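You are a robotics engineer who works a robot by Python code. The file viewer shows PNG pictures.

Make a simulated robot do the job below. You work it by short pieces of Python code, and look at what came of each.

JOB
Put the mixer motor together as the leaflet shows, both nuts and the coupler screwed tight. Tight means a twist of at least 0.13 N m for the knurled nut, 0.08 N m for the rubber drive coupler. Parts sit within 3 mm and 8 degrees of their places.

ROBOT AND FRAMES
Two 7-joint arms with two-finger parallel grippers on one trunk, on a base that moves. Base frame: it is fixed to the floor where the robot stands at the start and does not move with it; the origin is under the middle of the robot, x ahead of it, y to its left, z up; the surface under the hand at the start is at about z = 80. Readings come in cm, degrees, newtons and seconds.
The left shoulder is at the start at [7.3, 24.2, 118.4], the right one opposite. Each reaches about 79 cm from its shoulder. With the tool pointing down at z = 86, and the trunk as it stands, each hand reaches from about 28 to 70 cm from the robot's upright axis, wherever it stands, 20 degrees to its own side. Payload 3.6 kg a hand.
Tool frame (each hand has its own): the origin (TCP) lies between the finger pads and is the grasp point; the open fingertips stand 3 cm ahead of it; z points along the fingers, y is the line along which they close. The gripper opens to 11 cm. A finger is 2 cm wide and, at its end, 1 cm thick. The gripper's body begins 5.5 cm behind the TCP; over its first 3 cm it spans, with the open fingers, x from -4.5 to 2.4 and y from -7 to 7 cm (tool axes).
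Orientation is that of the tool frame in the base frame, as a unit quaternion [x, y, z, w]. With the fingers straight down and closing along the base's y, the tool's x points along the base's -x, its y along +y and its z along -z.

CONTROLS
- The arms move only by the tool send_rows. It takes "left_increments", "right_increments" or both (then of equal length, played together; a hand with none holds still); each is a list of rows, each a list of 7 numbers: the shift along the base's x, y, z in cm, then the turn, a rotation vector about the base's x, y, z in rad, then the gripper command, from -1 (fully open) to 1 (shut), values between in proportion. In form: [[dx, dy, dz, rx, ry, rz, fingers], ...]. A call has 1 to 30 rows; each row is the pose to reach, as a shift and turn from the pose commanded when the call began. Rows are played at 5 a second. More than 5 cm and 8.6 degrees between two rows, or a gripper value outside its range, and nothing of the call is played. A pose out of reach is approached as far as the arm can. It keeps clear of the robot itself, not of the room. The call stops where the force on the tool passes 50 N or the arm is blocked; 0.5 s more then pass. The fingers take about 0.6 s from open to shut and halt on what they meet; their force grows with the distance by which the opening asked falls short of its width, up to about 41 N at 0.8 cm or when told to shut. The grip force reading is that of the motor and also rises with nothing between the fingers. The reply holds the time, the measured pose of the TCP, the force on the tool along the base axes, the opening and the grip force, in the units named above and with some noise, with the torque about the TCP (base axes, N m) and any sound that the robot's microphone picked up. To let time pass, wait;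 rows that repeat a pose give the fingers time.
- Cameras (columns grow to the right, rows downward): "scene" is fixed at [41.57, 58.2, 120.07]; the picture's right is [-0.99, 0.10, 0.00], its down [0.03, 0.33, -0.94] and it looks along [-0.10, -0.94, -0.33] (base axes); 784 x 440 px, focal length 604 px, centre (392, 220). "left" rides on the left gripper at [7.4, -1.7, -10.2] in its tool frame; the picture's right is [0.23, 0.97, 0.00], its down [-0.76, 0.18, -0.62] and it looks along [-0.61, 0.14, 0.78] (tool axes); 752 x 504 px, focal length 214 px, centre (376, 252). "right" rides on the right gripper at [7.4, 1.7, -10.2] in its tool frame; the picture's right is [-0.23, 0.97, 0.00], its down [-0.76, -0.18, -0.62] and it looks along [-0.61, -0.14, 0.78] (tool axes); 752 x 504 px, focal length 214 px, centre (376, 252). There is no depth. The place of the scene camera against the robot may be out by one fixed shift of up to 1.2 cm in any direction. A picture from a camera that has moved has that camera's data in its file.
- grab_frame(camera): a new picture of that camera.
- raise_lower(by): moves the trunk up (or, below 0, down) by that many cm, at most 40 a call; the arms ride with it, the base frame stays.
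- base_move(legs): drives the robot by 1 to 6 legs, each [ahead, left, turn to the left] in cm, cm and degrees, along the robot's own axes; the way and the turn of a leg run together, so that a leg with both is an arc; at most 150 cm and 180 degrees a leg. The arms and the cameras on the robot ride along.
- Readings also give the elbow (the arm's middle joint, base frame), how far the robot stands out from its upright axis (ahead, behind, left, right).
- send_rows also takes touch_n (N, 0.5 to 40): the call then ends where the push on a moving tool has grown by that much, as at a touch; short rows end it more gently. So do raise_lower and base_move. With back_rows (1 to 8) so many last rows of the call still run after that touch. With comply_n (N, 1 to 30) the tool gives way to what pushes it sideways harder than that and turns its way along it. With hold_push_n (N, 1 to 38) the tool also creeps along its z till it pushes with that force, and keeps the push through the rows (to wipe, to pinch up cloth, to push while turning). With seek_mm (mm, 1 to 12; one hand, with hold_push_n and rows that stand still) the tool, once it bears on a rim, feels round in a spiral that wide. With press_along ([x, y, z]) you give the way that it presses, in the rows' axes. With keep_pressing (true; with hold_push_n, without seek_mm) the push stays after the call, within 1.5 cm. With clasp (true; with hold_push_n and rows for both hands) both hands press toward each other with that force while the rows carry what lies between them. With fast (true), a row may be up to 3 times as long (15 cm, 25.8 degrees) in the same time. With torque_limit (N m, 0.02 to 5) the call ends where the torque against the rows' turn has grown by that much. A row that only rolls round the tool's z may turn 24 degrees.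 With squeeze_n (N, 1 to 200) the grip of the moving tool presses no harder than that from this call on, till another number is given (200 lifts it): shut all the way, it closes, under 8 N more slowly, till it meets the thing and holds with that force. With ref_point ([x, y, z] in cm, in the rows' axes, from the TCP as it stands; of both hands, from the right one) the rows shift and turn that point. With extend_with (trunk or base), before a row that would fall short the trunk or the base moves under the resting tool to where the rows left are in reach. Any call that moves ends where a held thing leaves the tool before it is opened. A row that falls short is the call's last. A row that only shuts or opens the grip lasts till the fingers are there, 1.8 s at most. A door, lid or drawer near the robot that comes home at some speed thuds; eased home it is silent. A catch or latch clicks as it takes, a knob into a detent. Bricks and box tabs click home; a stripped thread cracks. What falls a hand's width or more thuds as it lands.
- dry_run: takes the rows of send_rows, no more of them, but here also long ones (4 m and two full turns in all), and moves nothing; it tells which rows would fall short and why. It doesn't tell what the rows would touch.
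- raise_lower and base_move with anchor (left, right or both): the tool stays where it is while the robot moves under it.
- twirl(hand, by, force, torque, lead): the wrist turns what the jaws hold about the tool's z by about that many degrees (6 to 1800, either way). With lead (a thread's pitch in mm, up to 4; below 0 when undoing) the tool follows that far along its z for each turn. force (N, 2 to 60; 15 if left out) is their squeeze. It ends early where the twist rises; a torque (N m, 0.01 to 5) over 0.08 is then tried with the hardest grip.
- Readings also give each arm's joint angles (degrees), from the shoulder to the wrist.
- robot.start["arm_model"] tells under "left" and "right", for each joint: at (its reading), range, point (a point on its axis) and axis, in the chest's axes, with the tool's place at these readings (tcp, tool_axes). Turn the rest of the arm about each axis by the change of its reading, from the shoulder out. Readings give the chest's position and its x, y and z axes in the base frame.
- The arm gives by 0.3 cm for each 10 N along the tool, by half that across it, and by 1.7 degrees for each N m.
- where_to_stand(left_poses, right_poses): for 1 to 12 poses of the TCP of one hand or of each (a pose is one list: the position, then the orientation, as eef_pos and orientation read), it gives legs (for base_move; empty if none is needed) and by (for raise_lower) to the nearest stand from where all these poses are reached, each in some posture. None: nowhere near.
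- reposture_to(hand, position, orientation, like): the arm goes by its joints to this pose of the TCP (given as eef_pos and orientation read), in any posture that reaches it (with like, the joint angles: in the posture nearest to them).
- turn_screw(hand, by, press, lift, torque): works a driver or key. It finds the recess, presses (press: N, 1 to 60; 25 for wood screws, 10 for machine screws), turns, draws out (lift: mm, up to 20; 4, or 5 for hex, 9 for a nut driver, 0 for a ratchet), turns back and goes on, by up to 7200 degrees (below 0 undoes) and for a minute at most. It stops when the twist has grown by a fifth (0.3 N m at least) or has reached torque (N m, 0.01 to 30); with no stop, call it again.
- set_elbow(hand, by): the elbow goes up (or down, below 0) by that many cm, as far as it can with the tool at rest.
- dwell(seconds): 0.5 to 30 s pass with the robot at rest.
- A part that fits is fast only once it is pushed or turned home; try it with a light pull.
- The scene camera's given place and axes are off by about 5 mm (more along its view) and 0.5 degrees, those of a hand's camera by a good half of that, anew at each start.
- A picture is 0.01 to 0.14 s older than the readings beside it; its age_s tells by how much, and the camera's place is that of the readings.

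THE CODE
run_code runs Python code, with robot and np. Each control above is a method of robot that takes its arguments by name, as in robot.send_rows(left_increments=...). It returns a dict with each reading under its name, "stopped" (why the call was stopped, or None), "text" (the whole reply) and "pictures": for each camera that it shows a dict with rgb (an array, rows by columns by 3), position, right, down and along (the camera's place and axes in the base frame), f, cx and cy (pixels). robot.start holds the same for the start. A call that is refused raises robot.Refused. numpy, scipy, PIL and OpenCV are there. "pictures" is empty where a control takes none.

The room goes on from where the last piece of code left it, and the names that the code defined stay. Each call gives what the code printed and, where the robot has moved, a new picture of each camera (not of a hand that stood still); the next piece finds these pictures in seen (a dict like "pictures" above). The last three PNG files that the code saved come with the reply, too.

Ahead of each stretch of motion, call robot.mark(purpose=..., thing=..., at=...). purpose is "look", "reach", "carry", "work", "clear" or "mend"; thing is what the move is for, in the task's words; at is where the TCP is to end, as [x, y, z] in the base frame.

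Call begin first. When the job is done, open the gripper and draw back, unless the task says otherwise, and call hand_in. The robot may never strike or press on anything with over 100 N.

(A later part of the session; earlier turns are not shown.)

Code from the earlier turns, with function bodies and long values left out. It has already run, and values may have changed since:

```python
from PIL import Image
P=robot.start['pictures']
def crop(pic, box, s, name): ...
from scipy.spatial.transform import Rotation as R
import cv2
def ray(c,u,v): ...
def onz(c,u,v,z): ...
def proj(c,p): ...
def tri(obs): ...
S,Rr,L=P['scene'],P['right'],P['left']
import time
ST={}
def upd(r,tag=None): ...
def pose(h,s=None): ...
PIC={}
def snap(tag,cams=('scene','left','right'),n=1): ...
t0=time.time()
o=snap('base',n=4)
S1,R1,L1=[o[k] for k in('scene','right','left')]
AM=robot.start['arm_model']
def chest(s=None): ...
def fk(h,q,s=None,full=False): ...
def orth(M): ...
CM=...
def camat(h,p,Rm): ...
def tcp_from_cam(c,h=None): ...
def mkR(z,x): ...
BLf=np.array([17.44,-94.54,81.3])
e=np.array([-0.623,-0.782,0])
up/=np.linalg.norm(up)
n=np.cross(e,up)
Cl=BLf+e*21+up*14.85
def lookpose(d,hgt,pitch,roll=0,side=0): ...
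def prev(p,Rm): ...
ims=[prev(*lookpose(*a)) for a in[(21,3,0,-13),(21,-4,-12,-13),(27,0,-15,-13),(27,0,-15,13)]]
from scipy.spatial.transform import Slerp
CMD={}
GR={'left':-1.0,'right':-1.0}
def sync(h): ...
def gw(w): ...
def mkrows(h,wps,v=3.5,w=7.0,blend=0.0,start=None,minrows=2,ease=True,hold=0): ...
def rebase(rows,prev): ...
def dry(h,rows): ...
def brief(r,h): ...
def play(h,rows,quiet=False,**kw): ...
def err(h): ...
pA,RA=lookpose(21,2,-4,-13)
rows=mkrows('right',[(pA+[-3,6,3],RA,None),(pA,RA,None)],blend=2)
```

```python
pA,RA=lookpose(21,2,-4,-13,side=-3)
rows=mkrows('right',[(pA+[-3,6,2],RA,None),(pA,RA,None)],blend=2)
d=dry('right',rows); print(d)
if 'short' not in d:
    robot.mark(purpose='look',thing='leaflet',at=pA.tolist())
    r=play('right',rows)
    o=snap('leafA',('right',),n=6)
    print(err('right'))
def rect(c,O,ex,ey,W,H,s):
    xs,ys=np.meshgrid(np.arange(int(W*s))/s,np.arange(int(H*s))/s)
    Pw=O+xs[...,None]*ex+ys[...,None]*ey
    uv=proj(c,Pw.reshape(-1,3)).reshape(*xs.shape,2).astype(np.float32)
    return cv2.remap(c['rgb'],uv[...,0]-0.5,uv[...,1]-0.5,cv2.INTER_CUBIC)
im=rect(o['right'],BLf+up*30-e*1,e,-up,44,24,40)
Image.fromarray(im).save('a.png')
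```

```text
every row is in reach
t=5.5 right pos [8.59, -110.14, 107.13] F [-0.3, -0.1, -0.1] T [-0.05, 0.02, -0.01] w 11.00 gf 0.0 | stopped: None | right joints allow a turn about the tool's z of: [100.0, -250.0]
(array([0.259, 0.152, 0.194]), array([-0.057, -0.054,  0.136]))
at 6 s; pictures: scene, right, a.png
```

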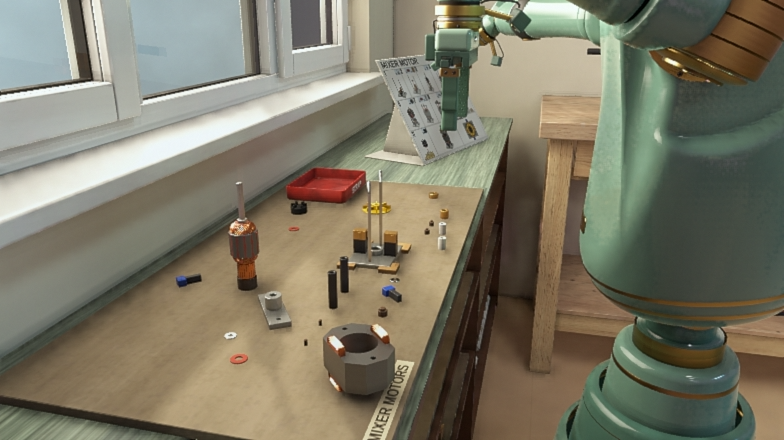

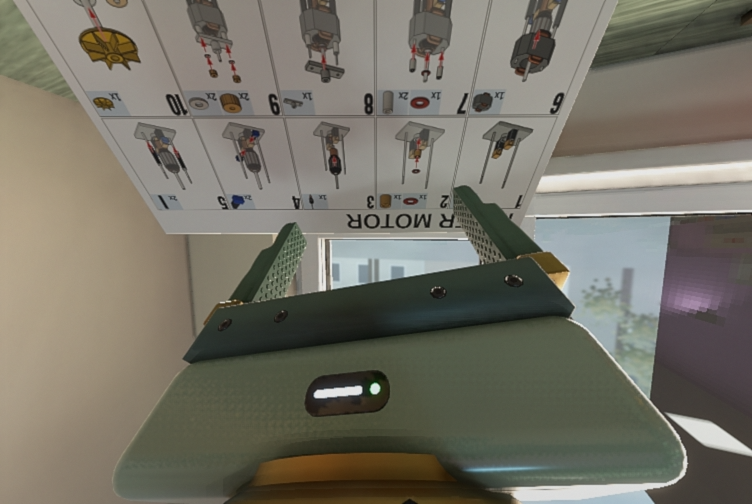

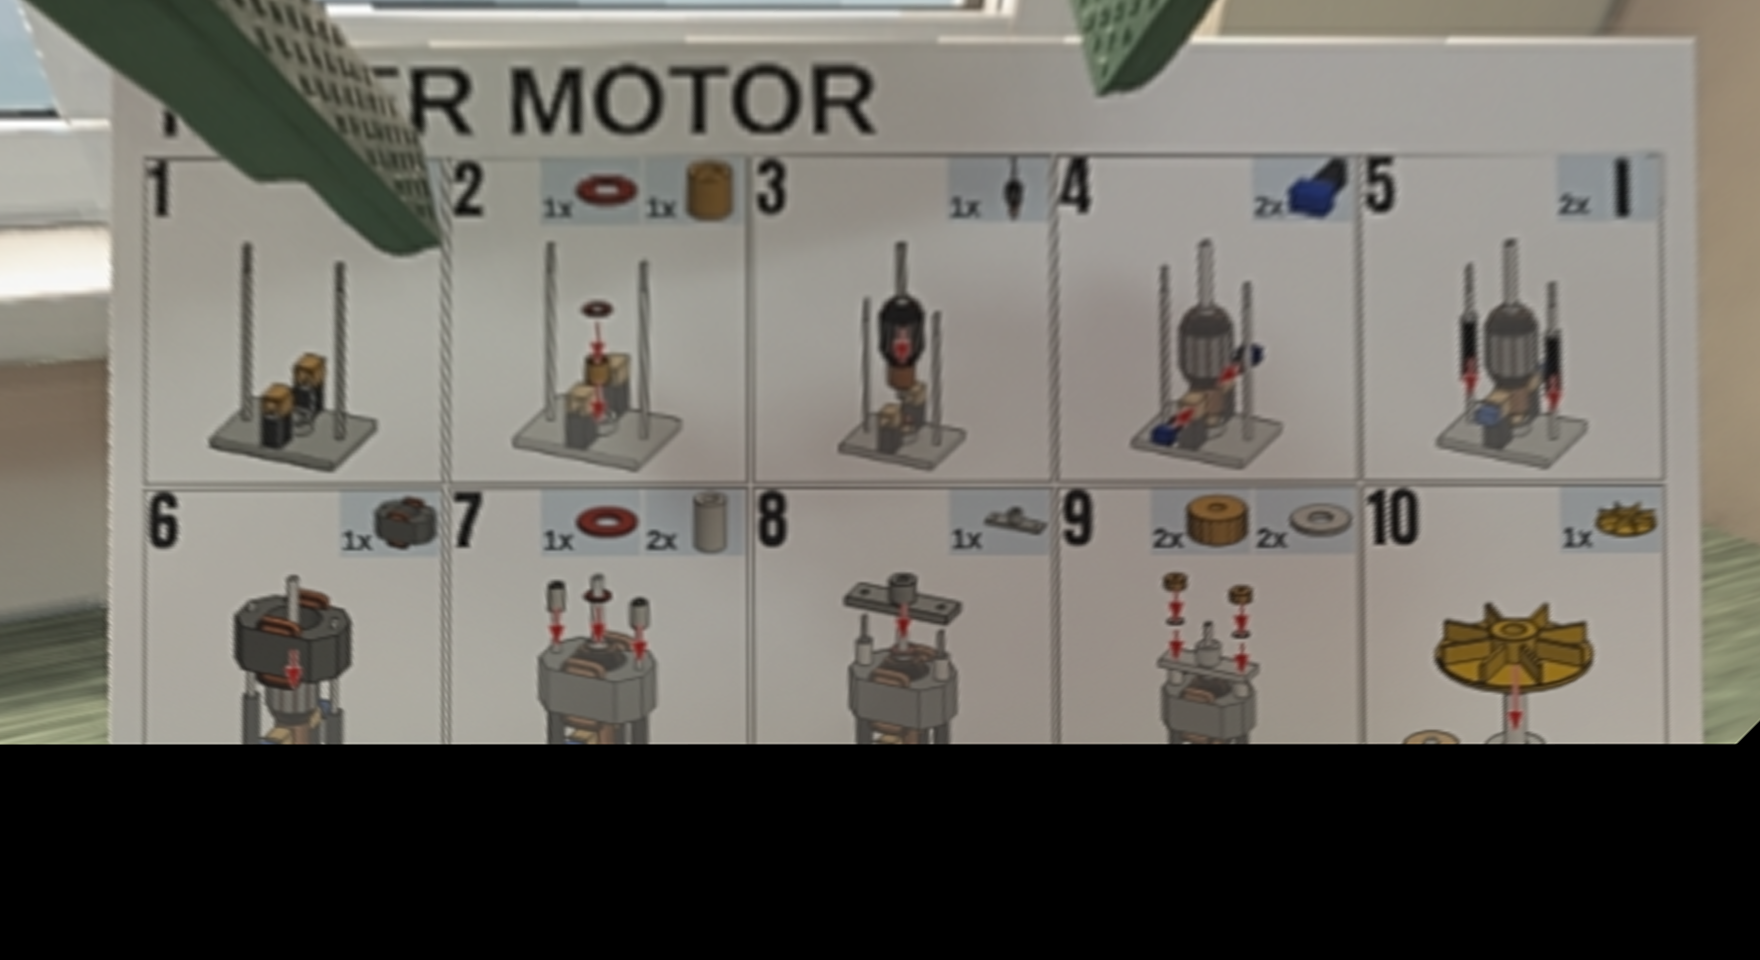

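```python
c=PIC['leafA','right']
im=rect(c,BLf+up*26.5+e*9.5,e,-up,24,9,75); Image.fromarray(im).save('a.png')
im=rect(c,BLf+up*18.2+e*2,e,-up,32,7,58); Image.fromarray(im).save('b.png')
pB,RB=lookpose(22,1,-28,-13,side=-5)
ims=[prev(pB,RB)]
rows=mkrows('right',[(pB,RB,None)])
d=dry('right',rows); print(d)
if 'short' not in d:
    robot.mark(purpose='look',thing='leaflet',at=pB.tolist())
    r=play('right',rows)
    o=snap('leafB',('right',),n=6)
    print(err('right'))
    im=rect(o['right'],BLf+up*19+e*1,e,-up,41,20,44); Image.fromarray(im).save('c.png')
```

```text
[   7.923 -107.425  101.404] [np.float64(6.1397428956767355), np.float64(7.4069918965584085)]
every row is in reach
t=7.6 right pos [8.13, -107.28, 101.36] F [0.3, -1.1, 0.4] T [0.01, 0.0, 0.03] w 11.00 gf 0.1 | stopped: None | right joints allow a turn about the tool's z of: [0.0, 0.0]
(array([0.231, 0.195, 0.097]), array([-0.071, -0.157, -0.024]))
at 8 s; pictures: scene, right, a.png, b.png, c.png
```

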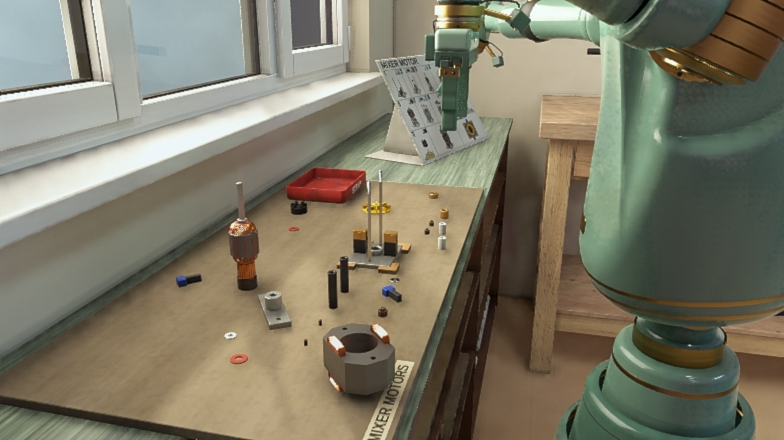

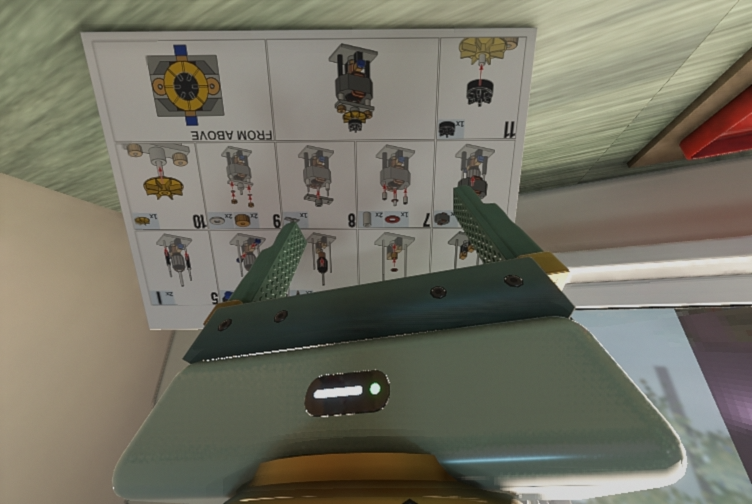

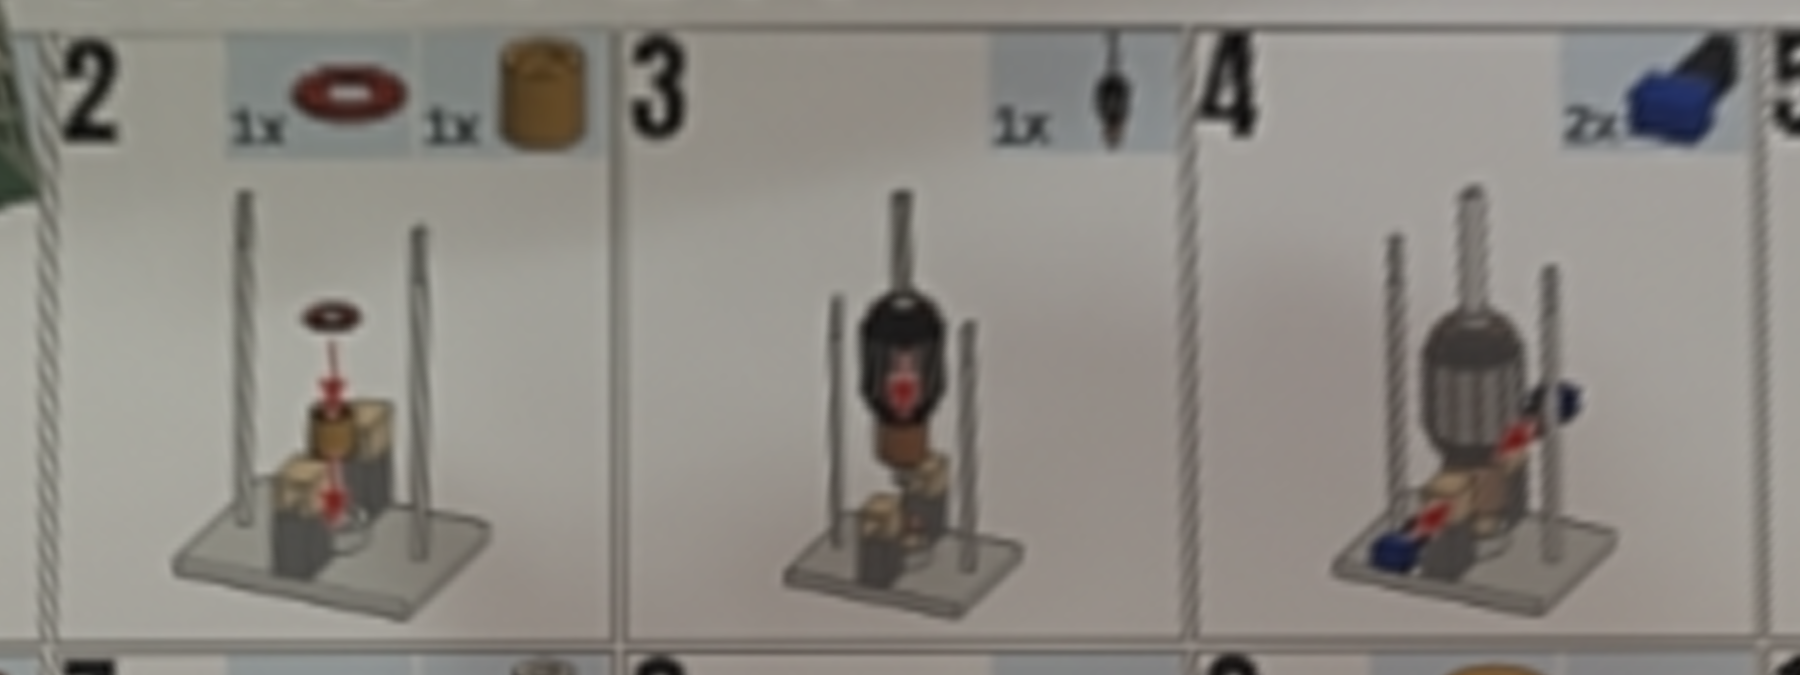

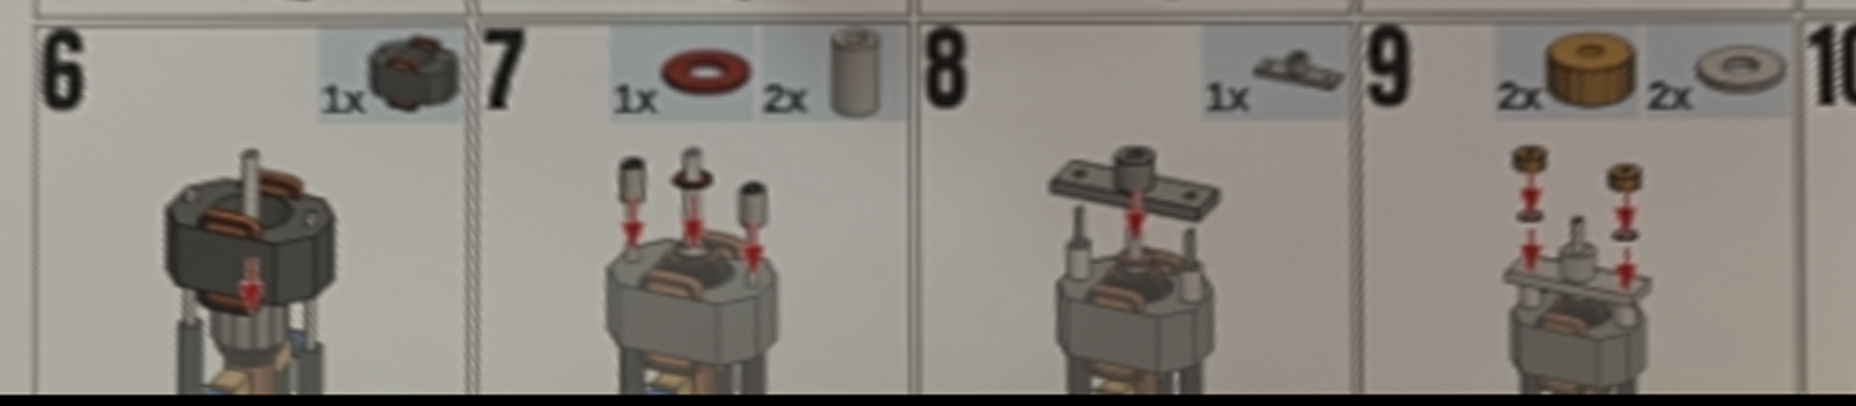

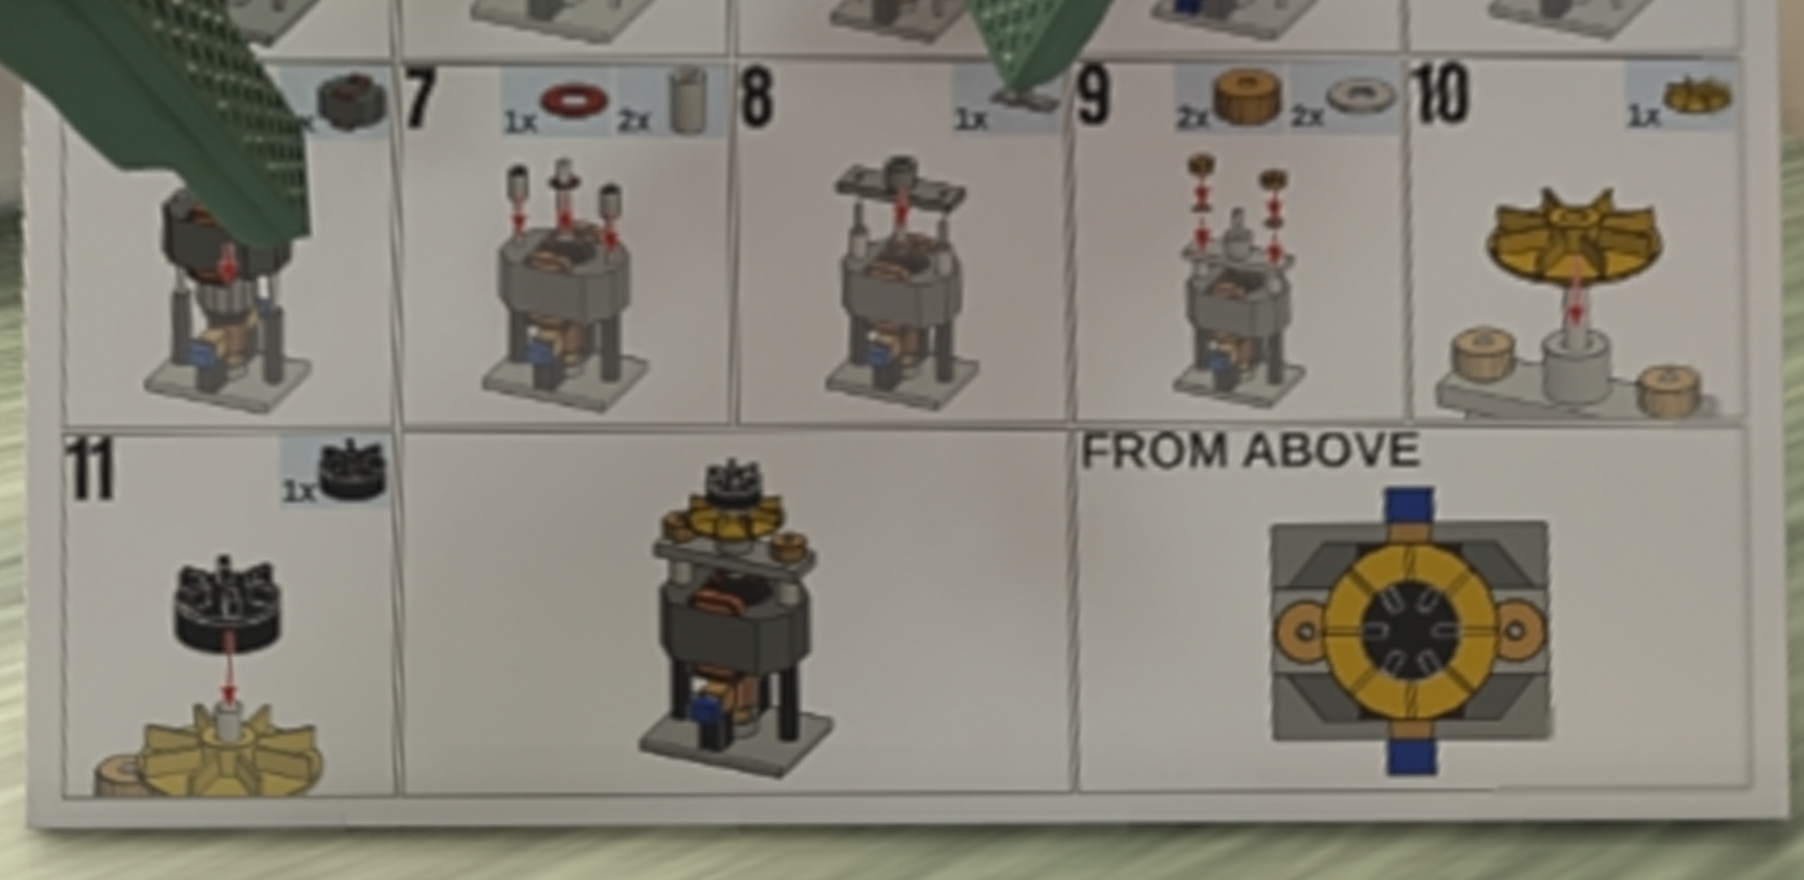

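```python
from PIL import ImageDraw
def zoom(c,box,s,name=None,over=None,gamma=1.0,step=10):
    x0,y0,x1,y1=[int(b) for b in box]
    a=c['rgb']
    if gamma!=1: a=(255*(a/255.)**gamma).astype(np.uint8)
    im=Image.fromarray(a).crop((x0,y0,x1,y1)).resize((int((x1-x0)*s),int((y1-y0)*s)),Image.BICUBIC)
    d=ImageDraw.Draw(im)
    for x in range((x0//step+1)*step,x1,step):
        d.line([((x-x0)*s,0),((x-x0)*s,8)],fill=(0,255,255)); d.text(((x-x0)*s+2,8),str(x),fill=(0,255,255))
    for y in range((y0//step+1)*step,y1,step):
        d.line([(0,(y-y0)*s),(8,(y-y0)*s)],fill=(0,255,255)); d.text((10,(y-y0)*s-5),str(y),fill=(0,255,255))
    for ob in over or []:
        col=(0,255,0)
        if isinstance(ob,tuple): ob,col=ob
        ob=np.atleast_2d(ob); uv=proj(c,ob) if ob.shape[1]==3 else ob
        uv=(uv-[x0,y0])*s
        if len(uv)==1:
            x,y=uv[0]; d.line([(x-5,y),(x+5,y)],fill=col); d.line([(x,y-5),(x,y+5)],fill=col)
        else: d.line([tuple(q) for q in uv],fill=col)
    if name: im.save(name)
    return im
def hcat(ims,name):
    W=sum(i.width for i in ims)+4*(len(ims)-1);H=max(i.height for i in ims); o=Image.new('RGB',(W,H));x=0
    for i in ims: o.paste(i,(x,0)); x+=i.width+4
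    if name: o.save(name)
    return o
def vcat(ims,name):
    H=sum(i.height for i in ims)+4*(len(ims)-1);W=max(i.width for i in ims); o=Image.new('RGB',(W,H));y=0
    for i in ims: o.paste(i,(0,y)); y+=i.height+4
    if name: o.save(name)
    return o
S=snap('sceneavg',('scene',),n=16)['scene']
zoom(S,(320,160,460,320),8,'a.png')
zoom(S,(165,175,335,375),6.5,'b.png')
zoom(PIC['base','left'],(325,175,425,280),12,'c.png')
```

```text
at 8 s; pictures: a.png, b.png, c.png
```

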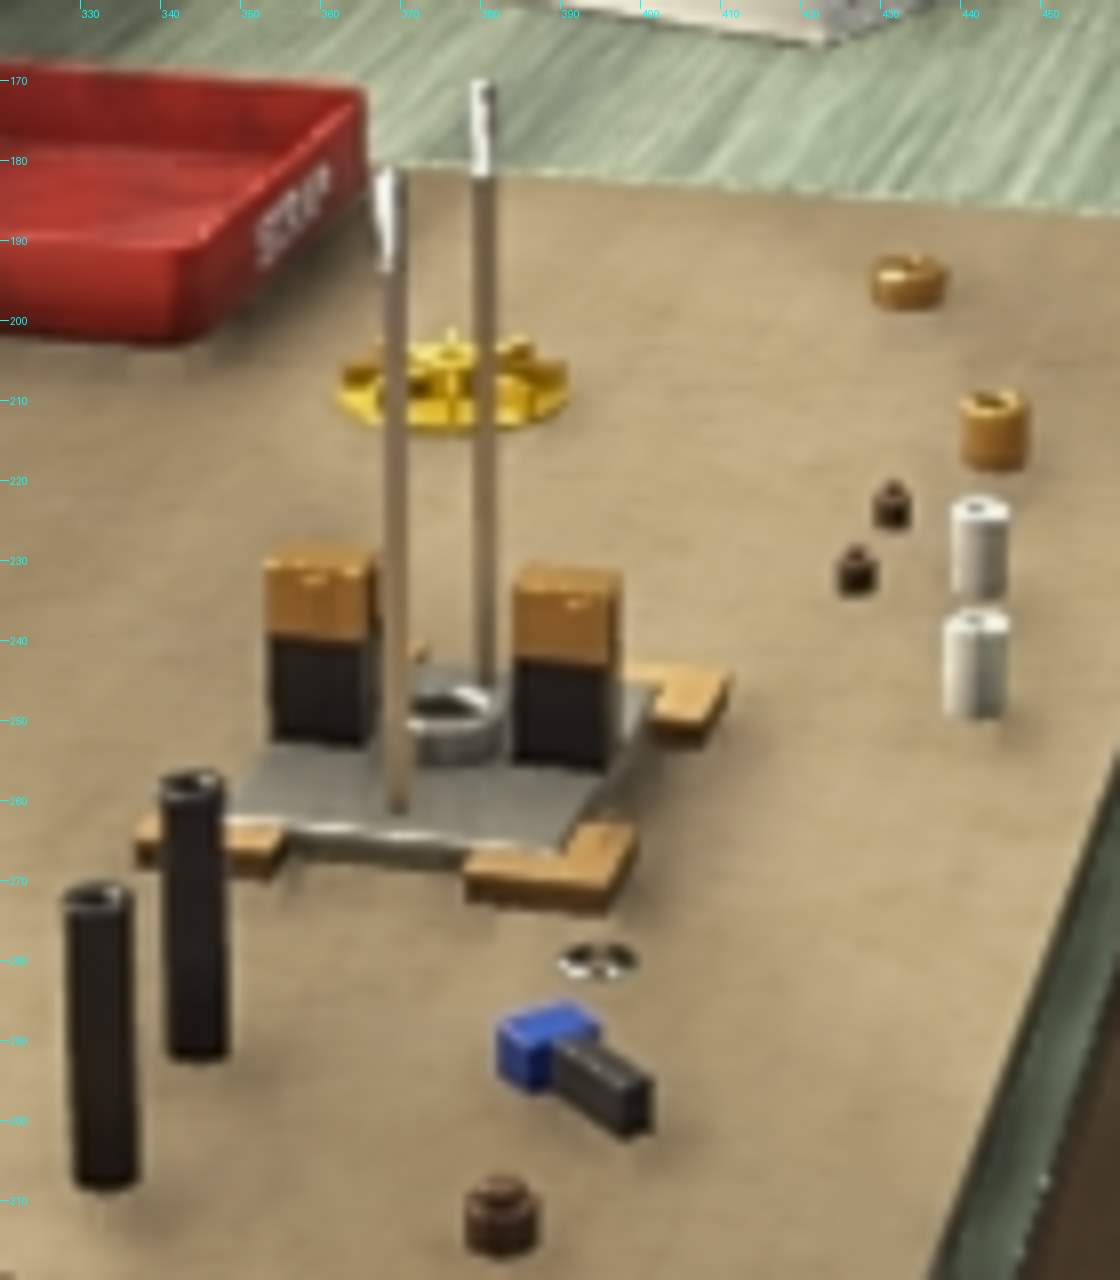

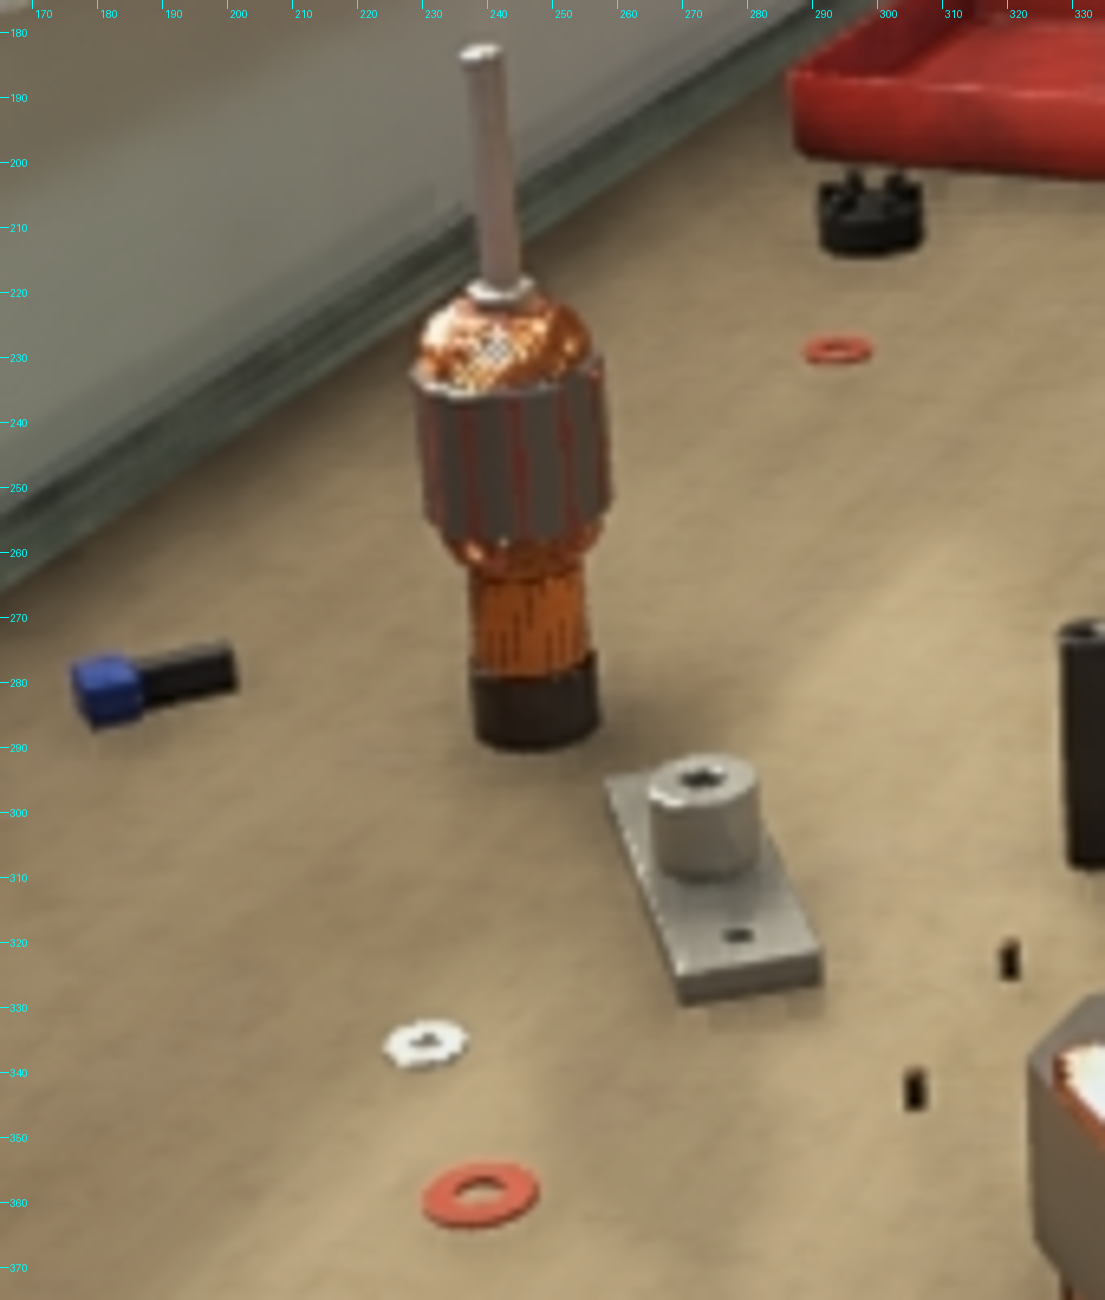

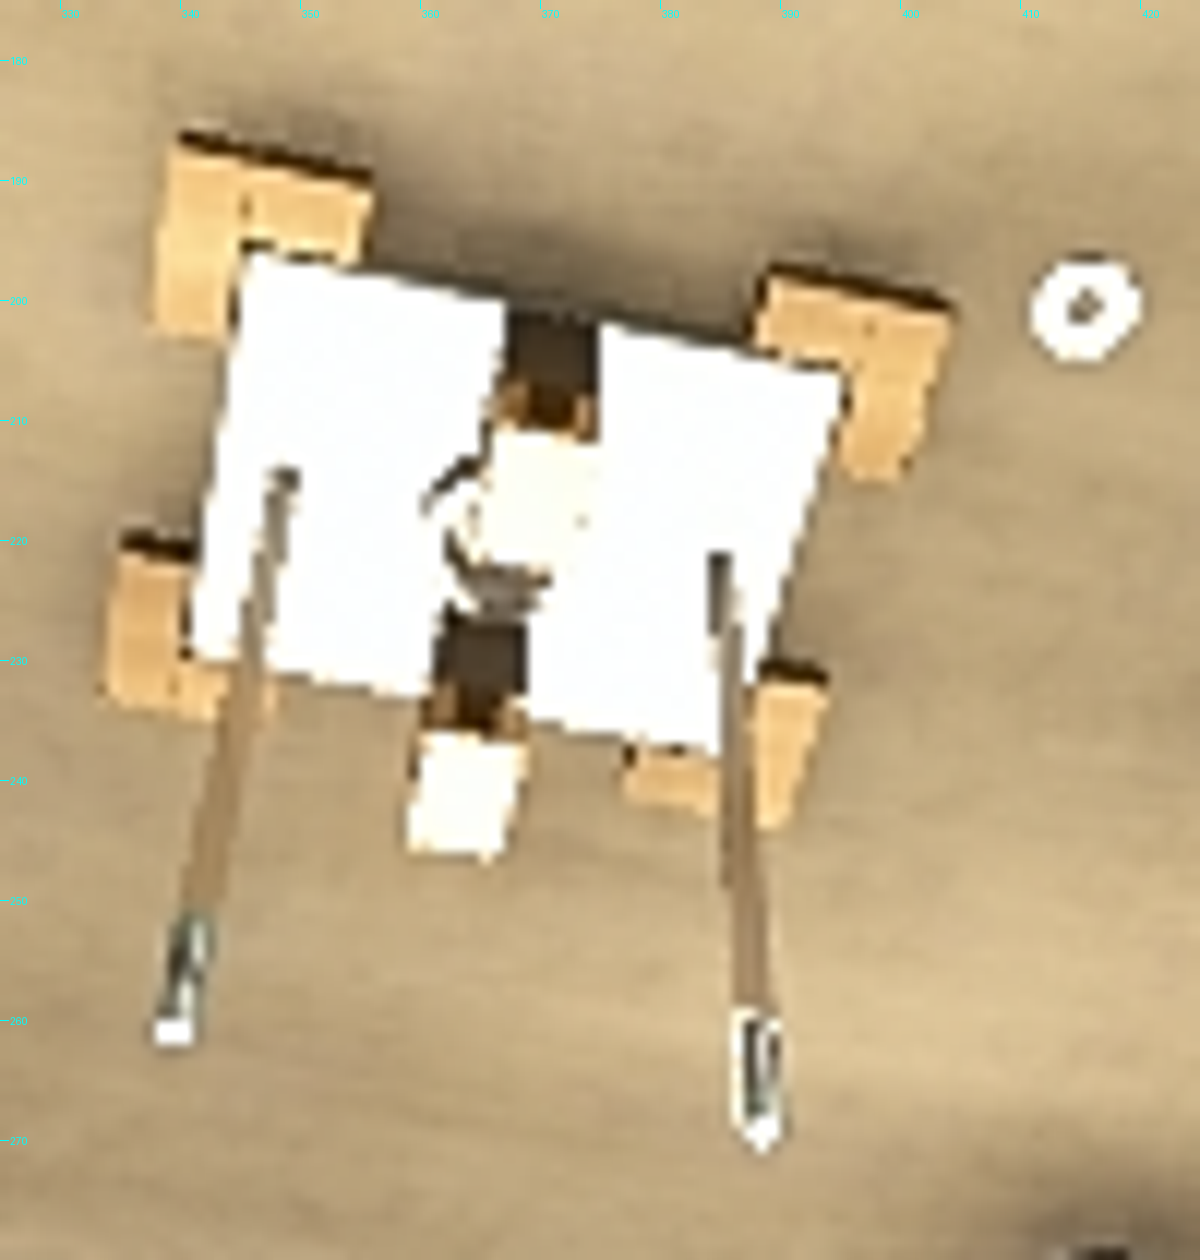

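```python
zoom(PIC['start','left'],(50,5,290,200),6,'a.png')
zoom(PIC['start','left'],(225,110,425,255),7,'b.png')
zoom(PIC['start','right'],(330,125,560,290),6.5,'c.png')
```

```text
at 8 s; pictures: a.png, b.png, c.png
```

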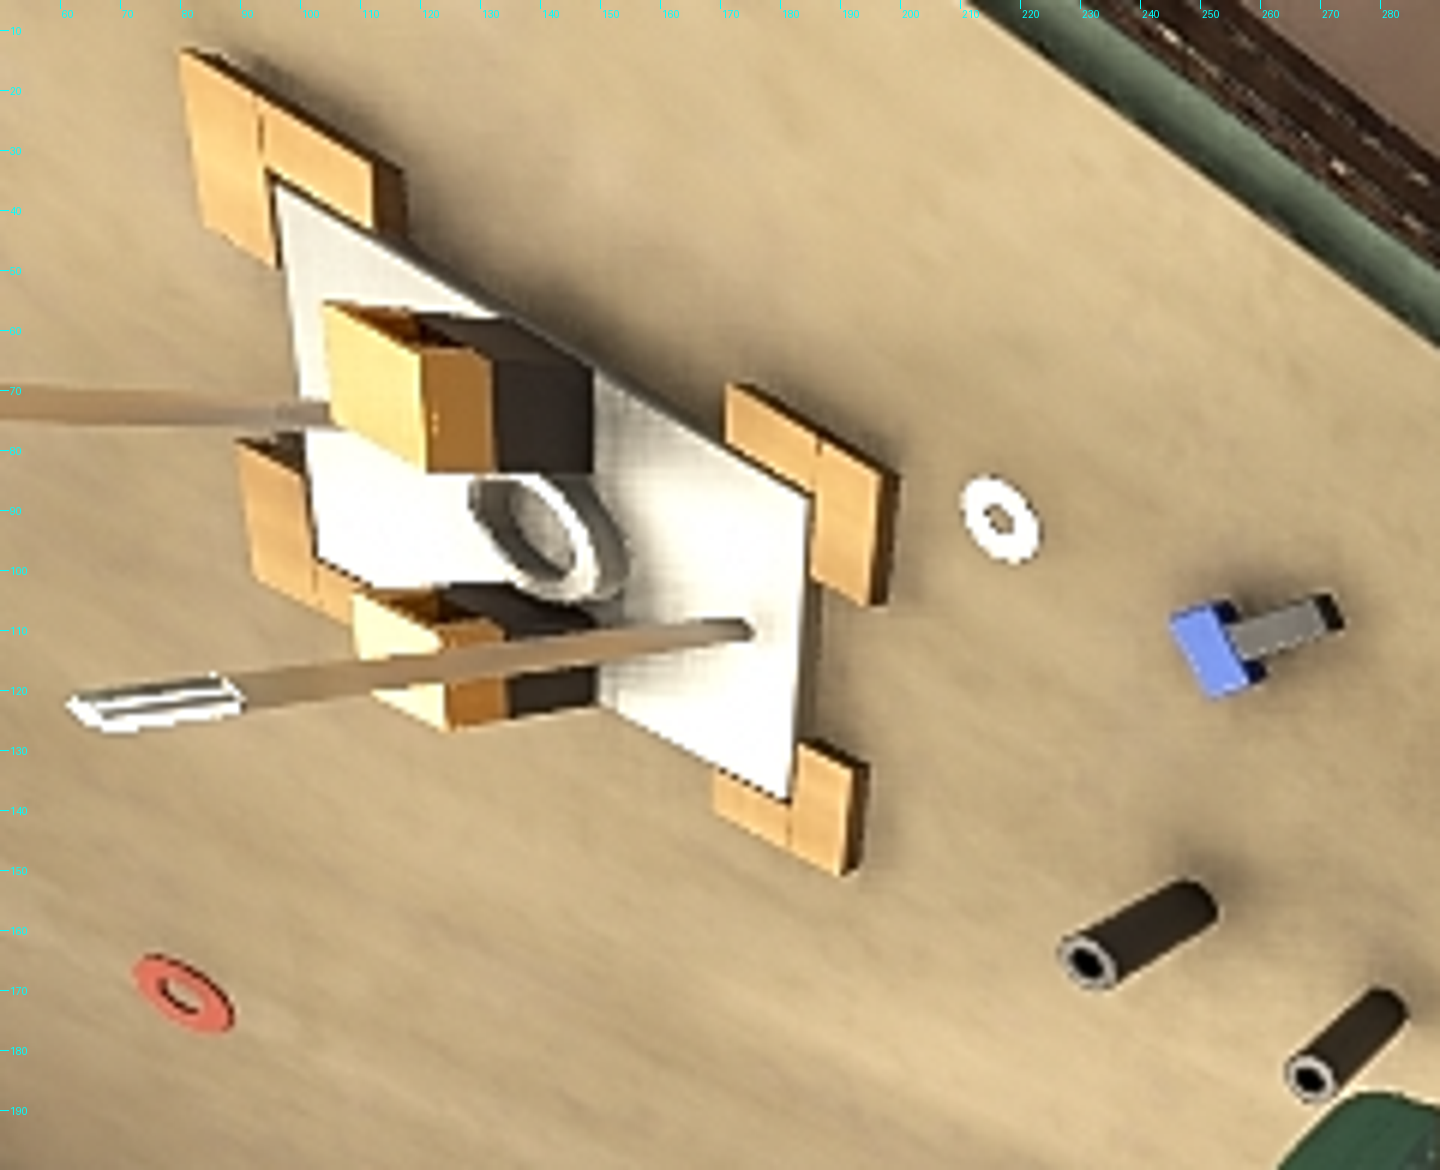

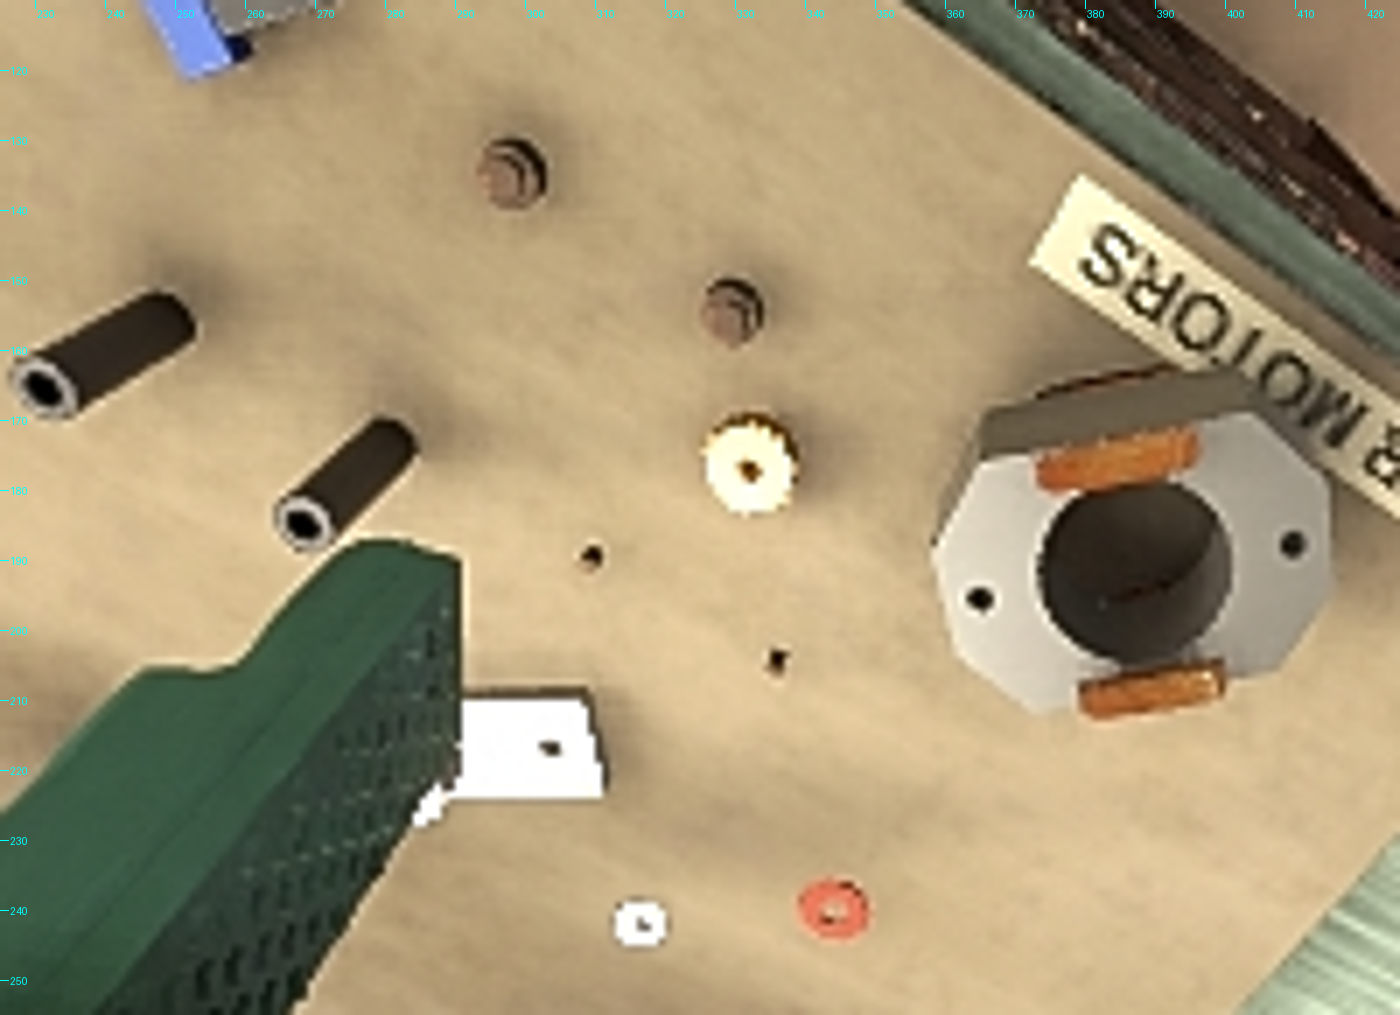

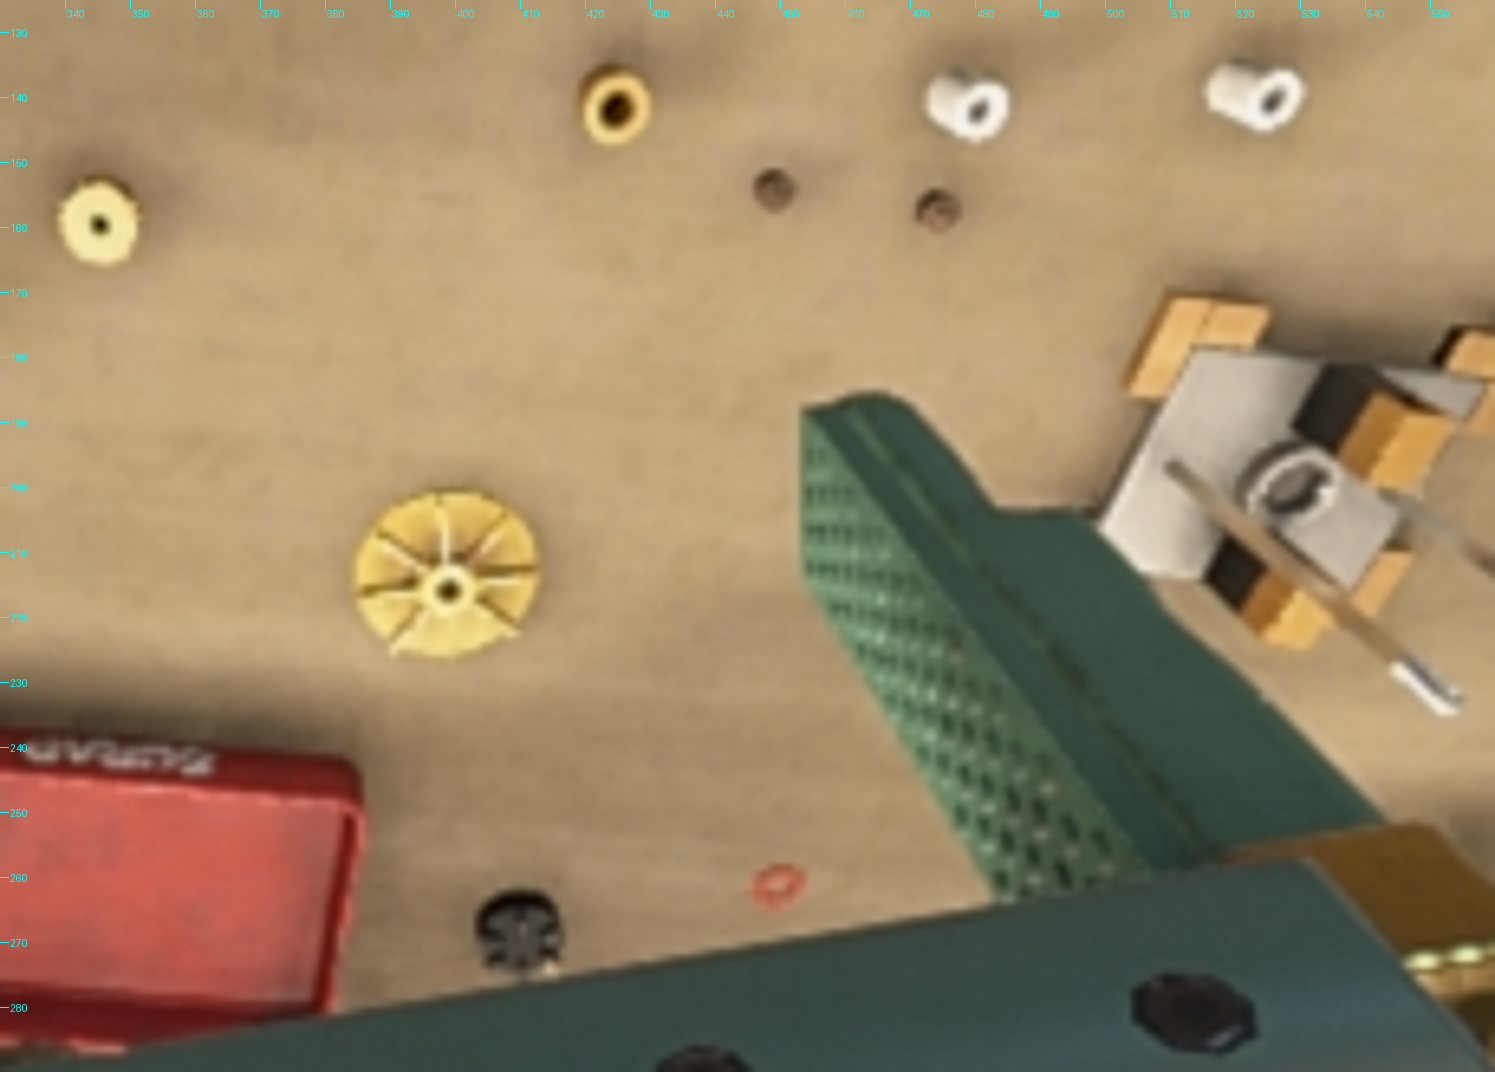

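```python
zoom(PIC['start','right'],(530,155,752,325),6.5,'a.png')
vcat([zoom(PIC['base','left'],(125,130,350,200),7),zoom(PIC['base','left'],(400,185,625,305),7)],'b.png')
zoom(PIC['base','right'],(560,165,752,300),7.5,'c.png')
```

```text
at 8 s; pictures: a.png, b.png, c.png
```

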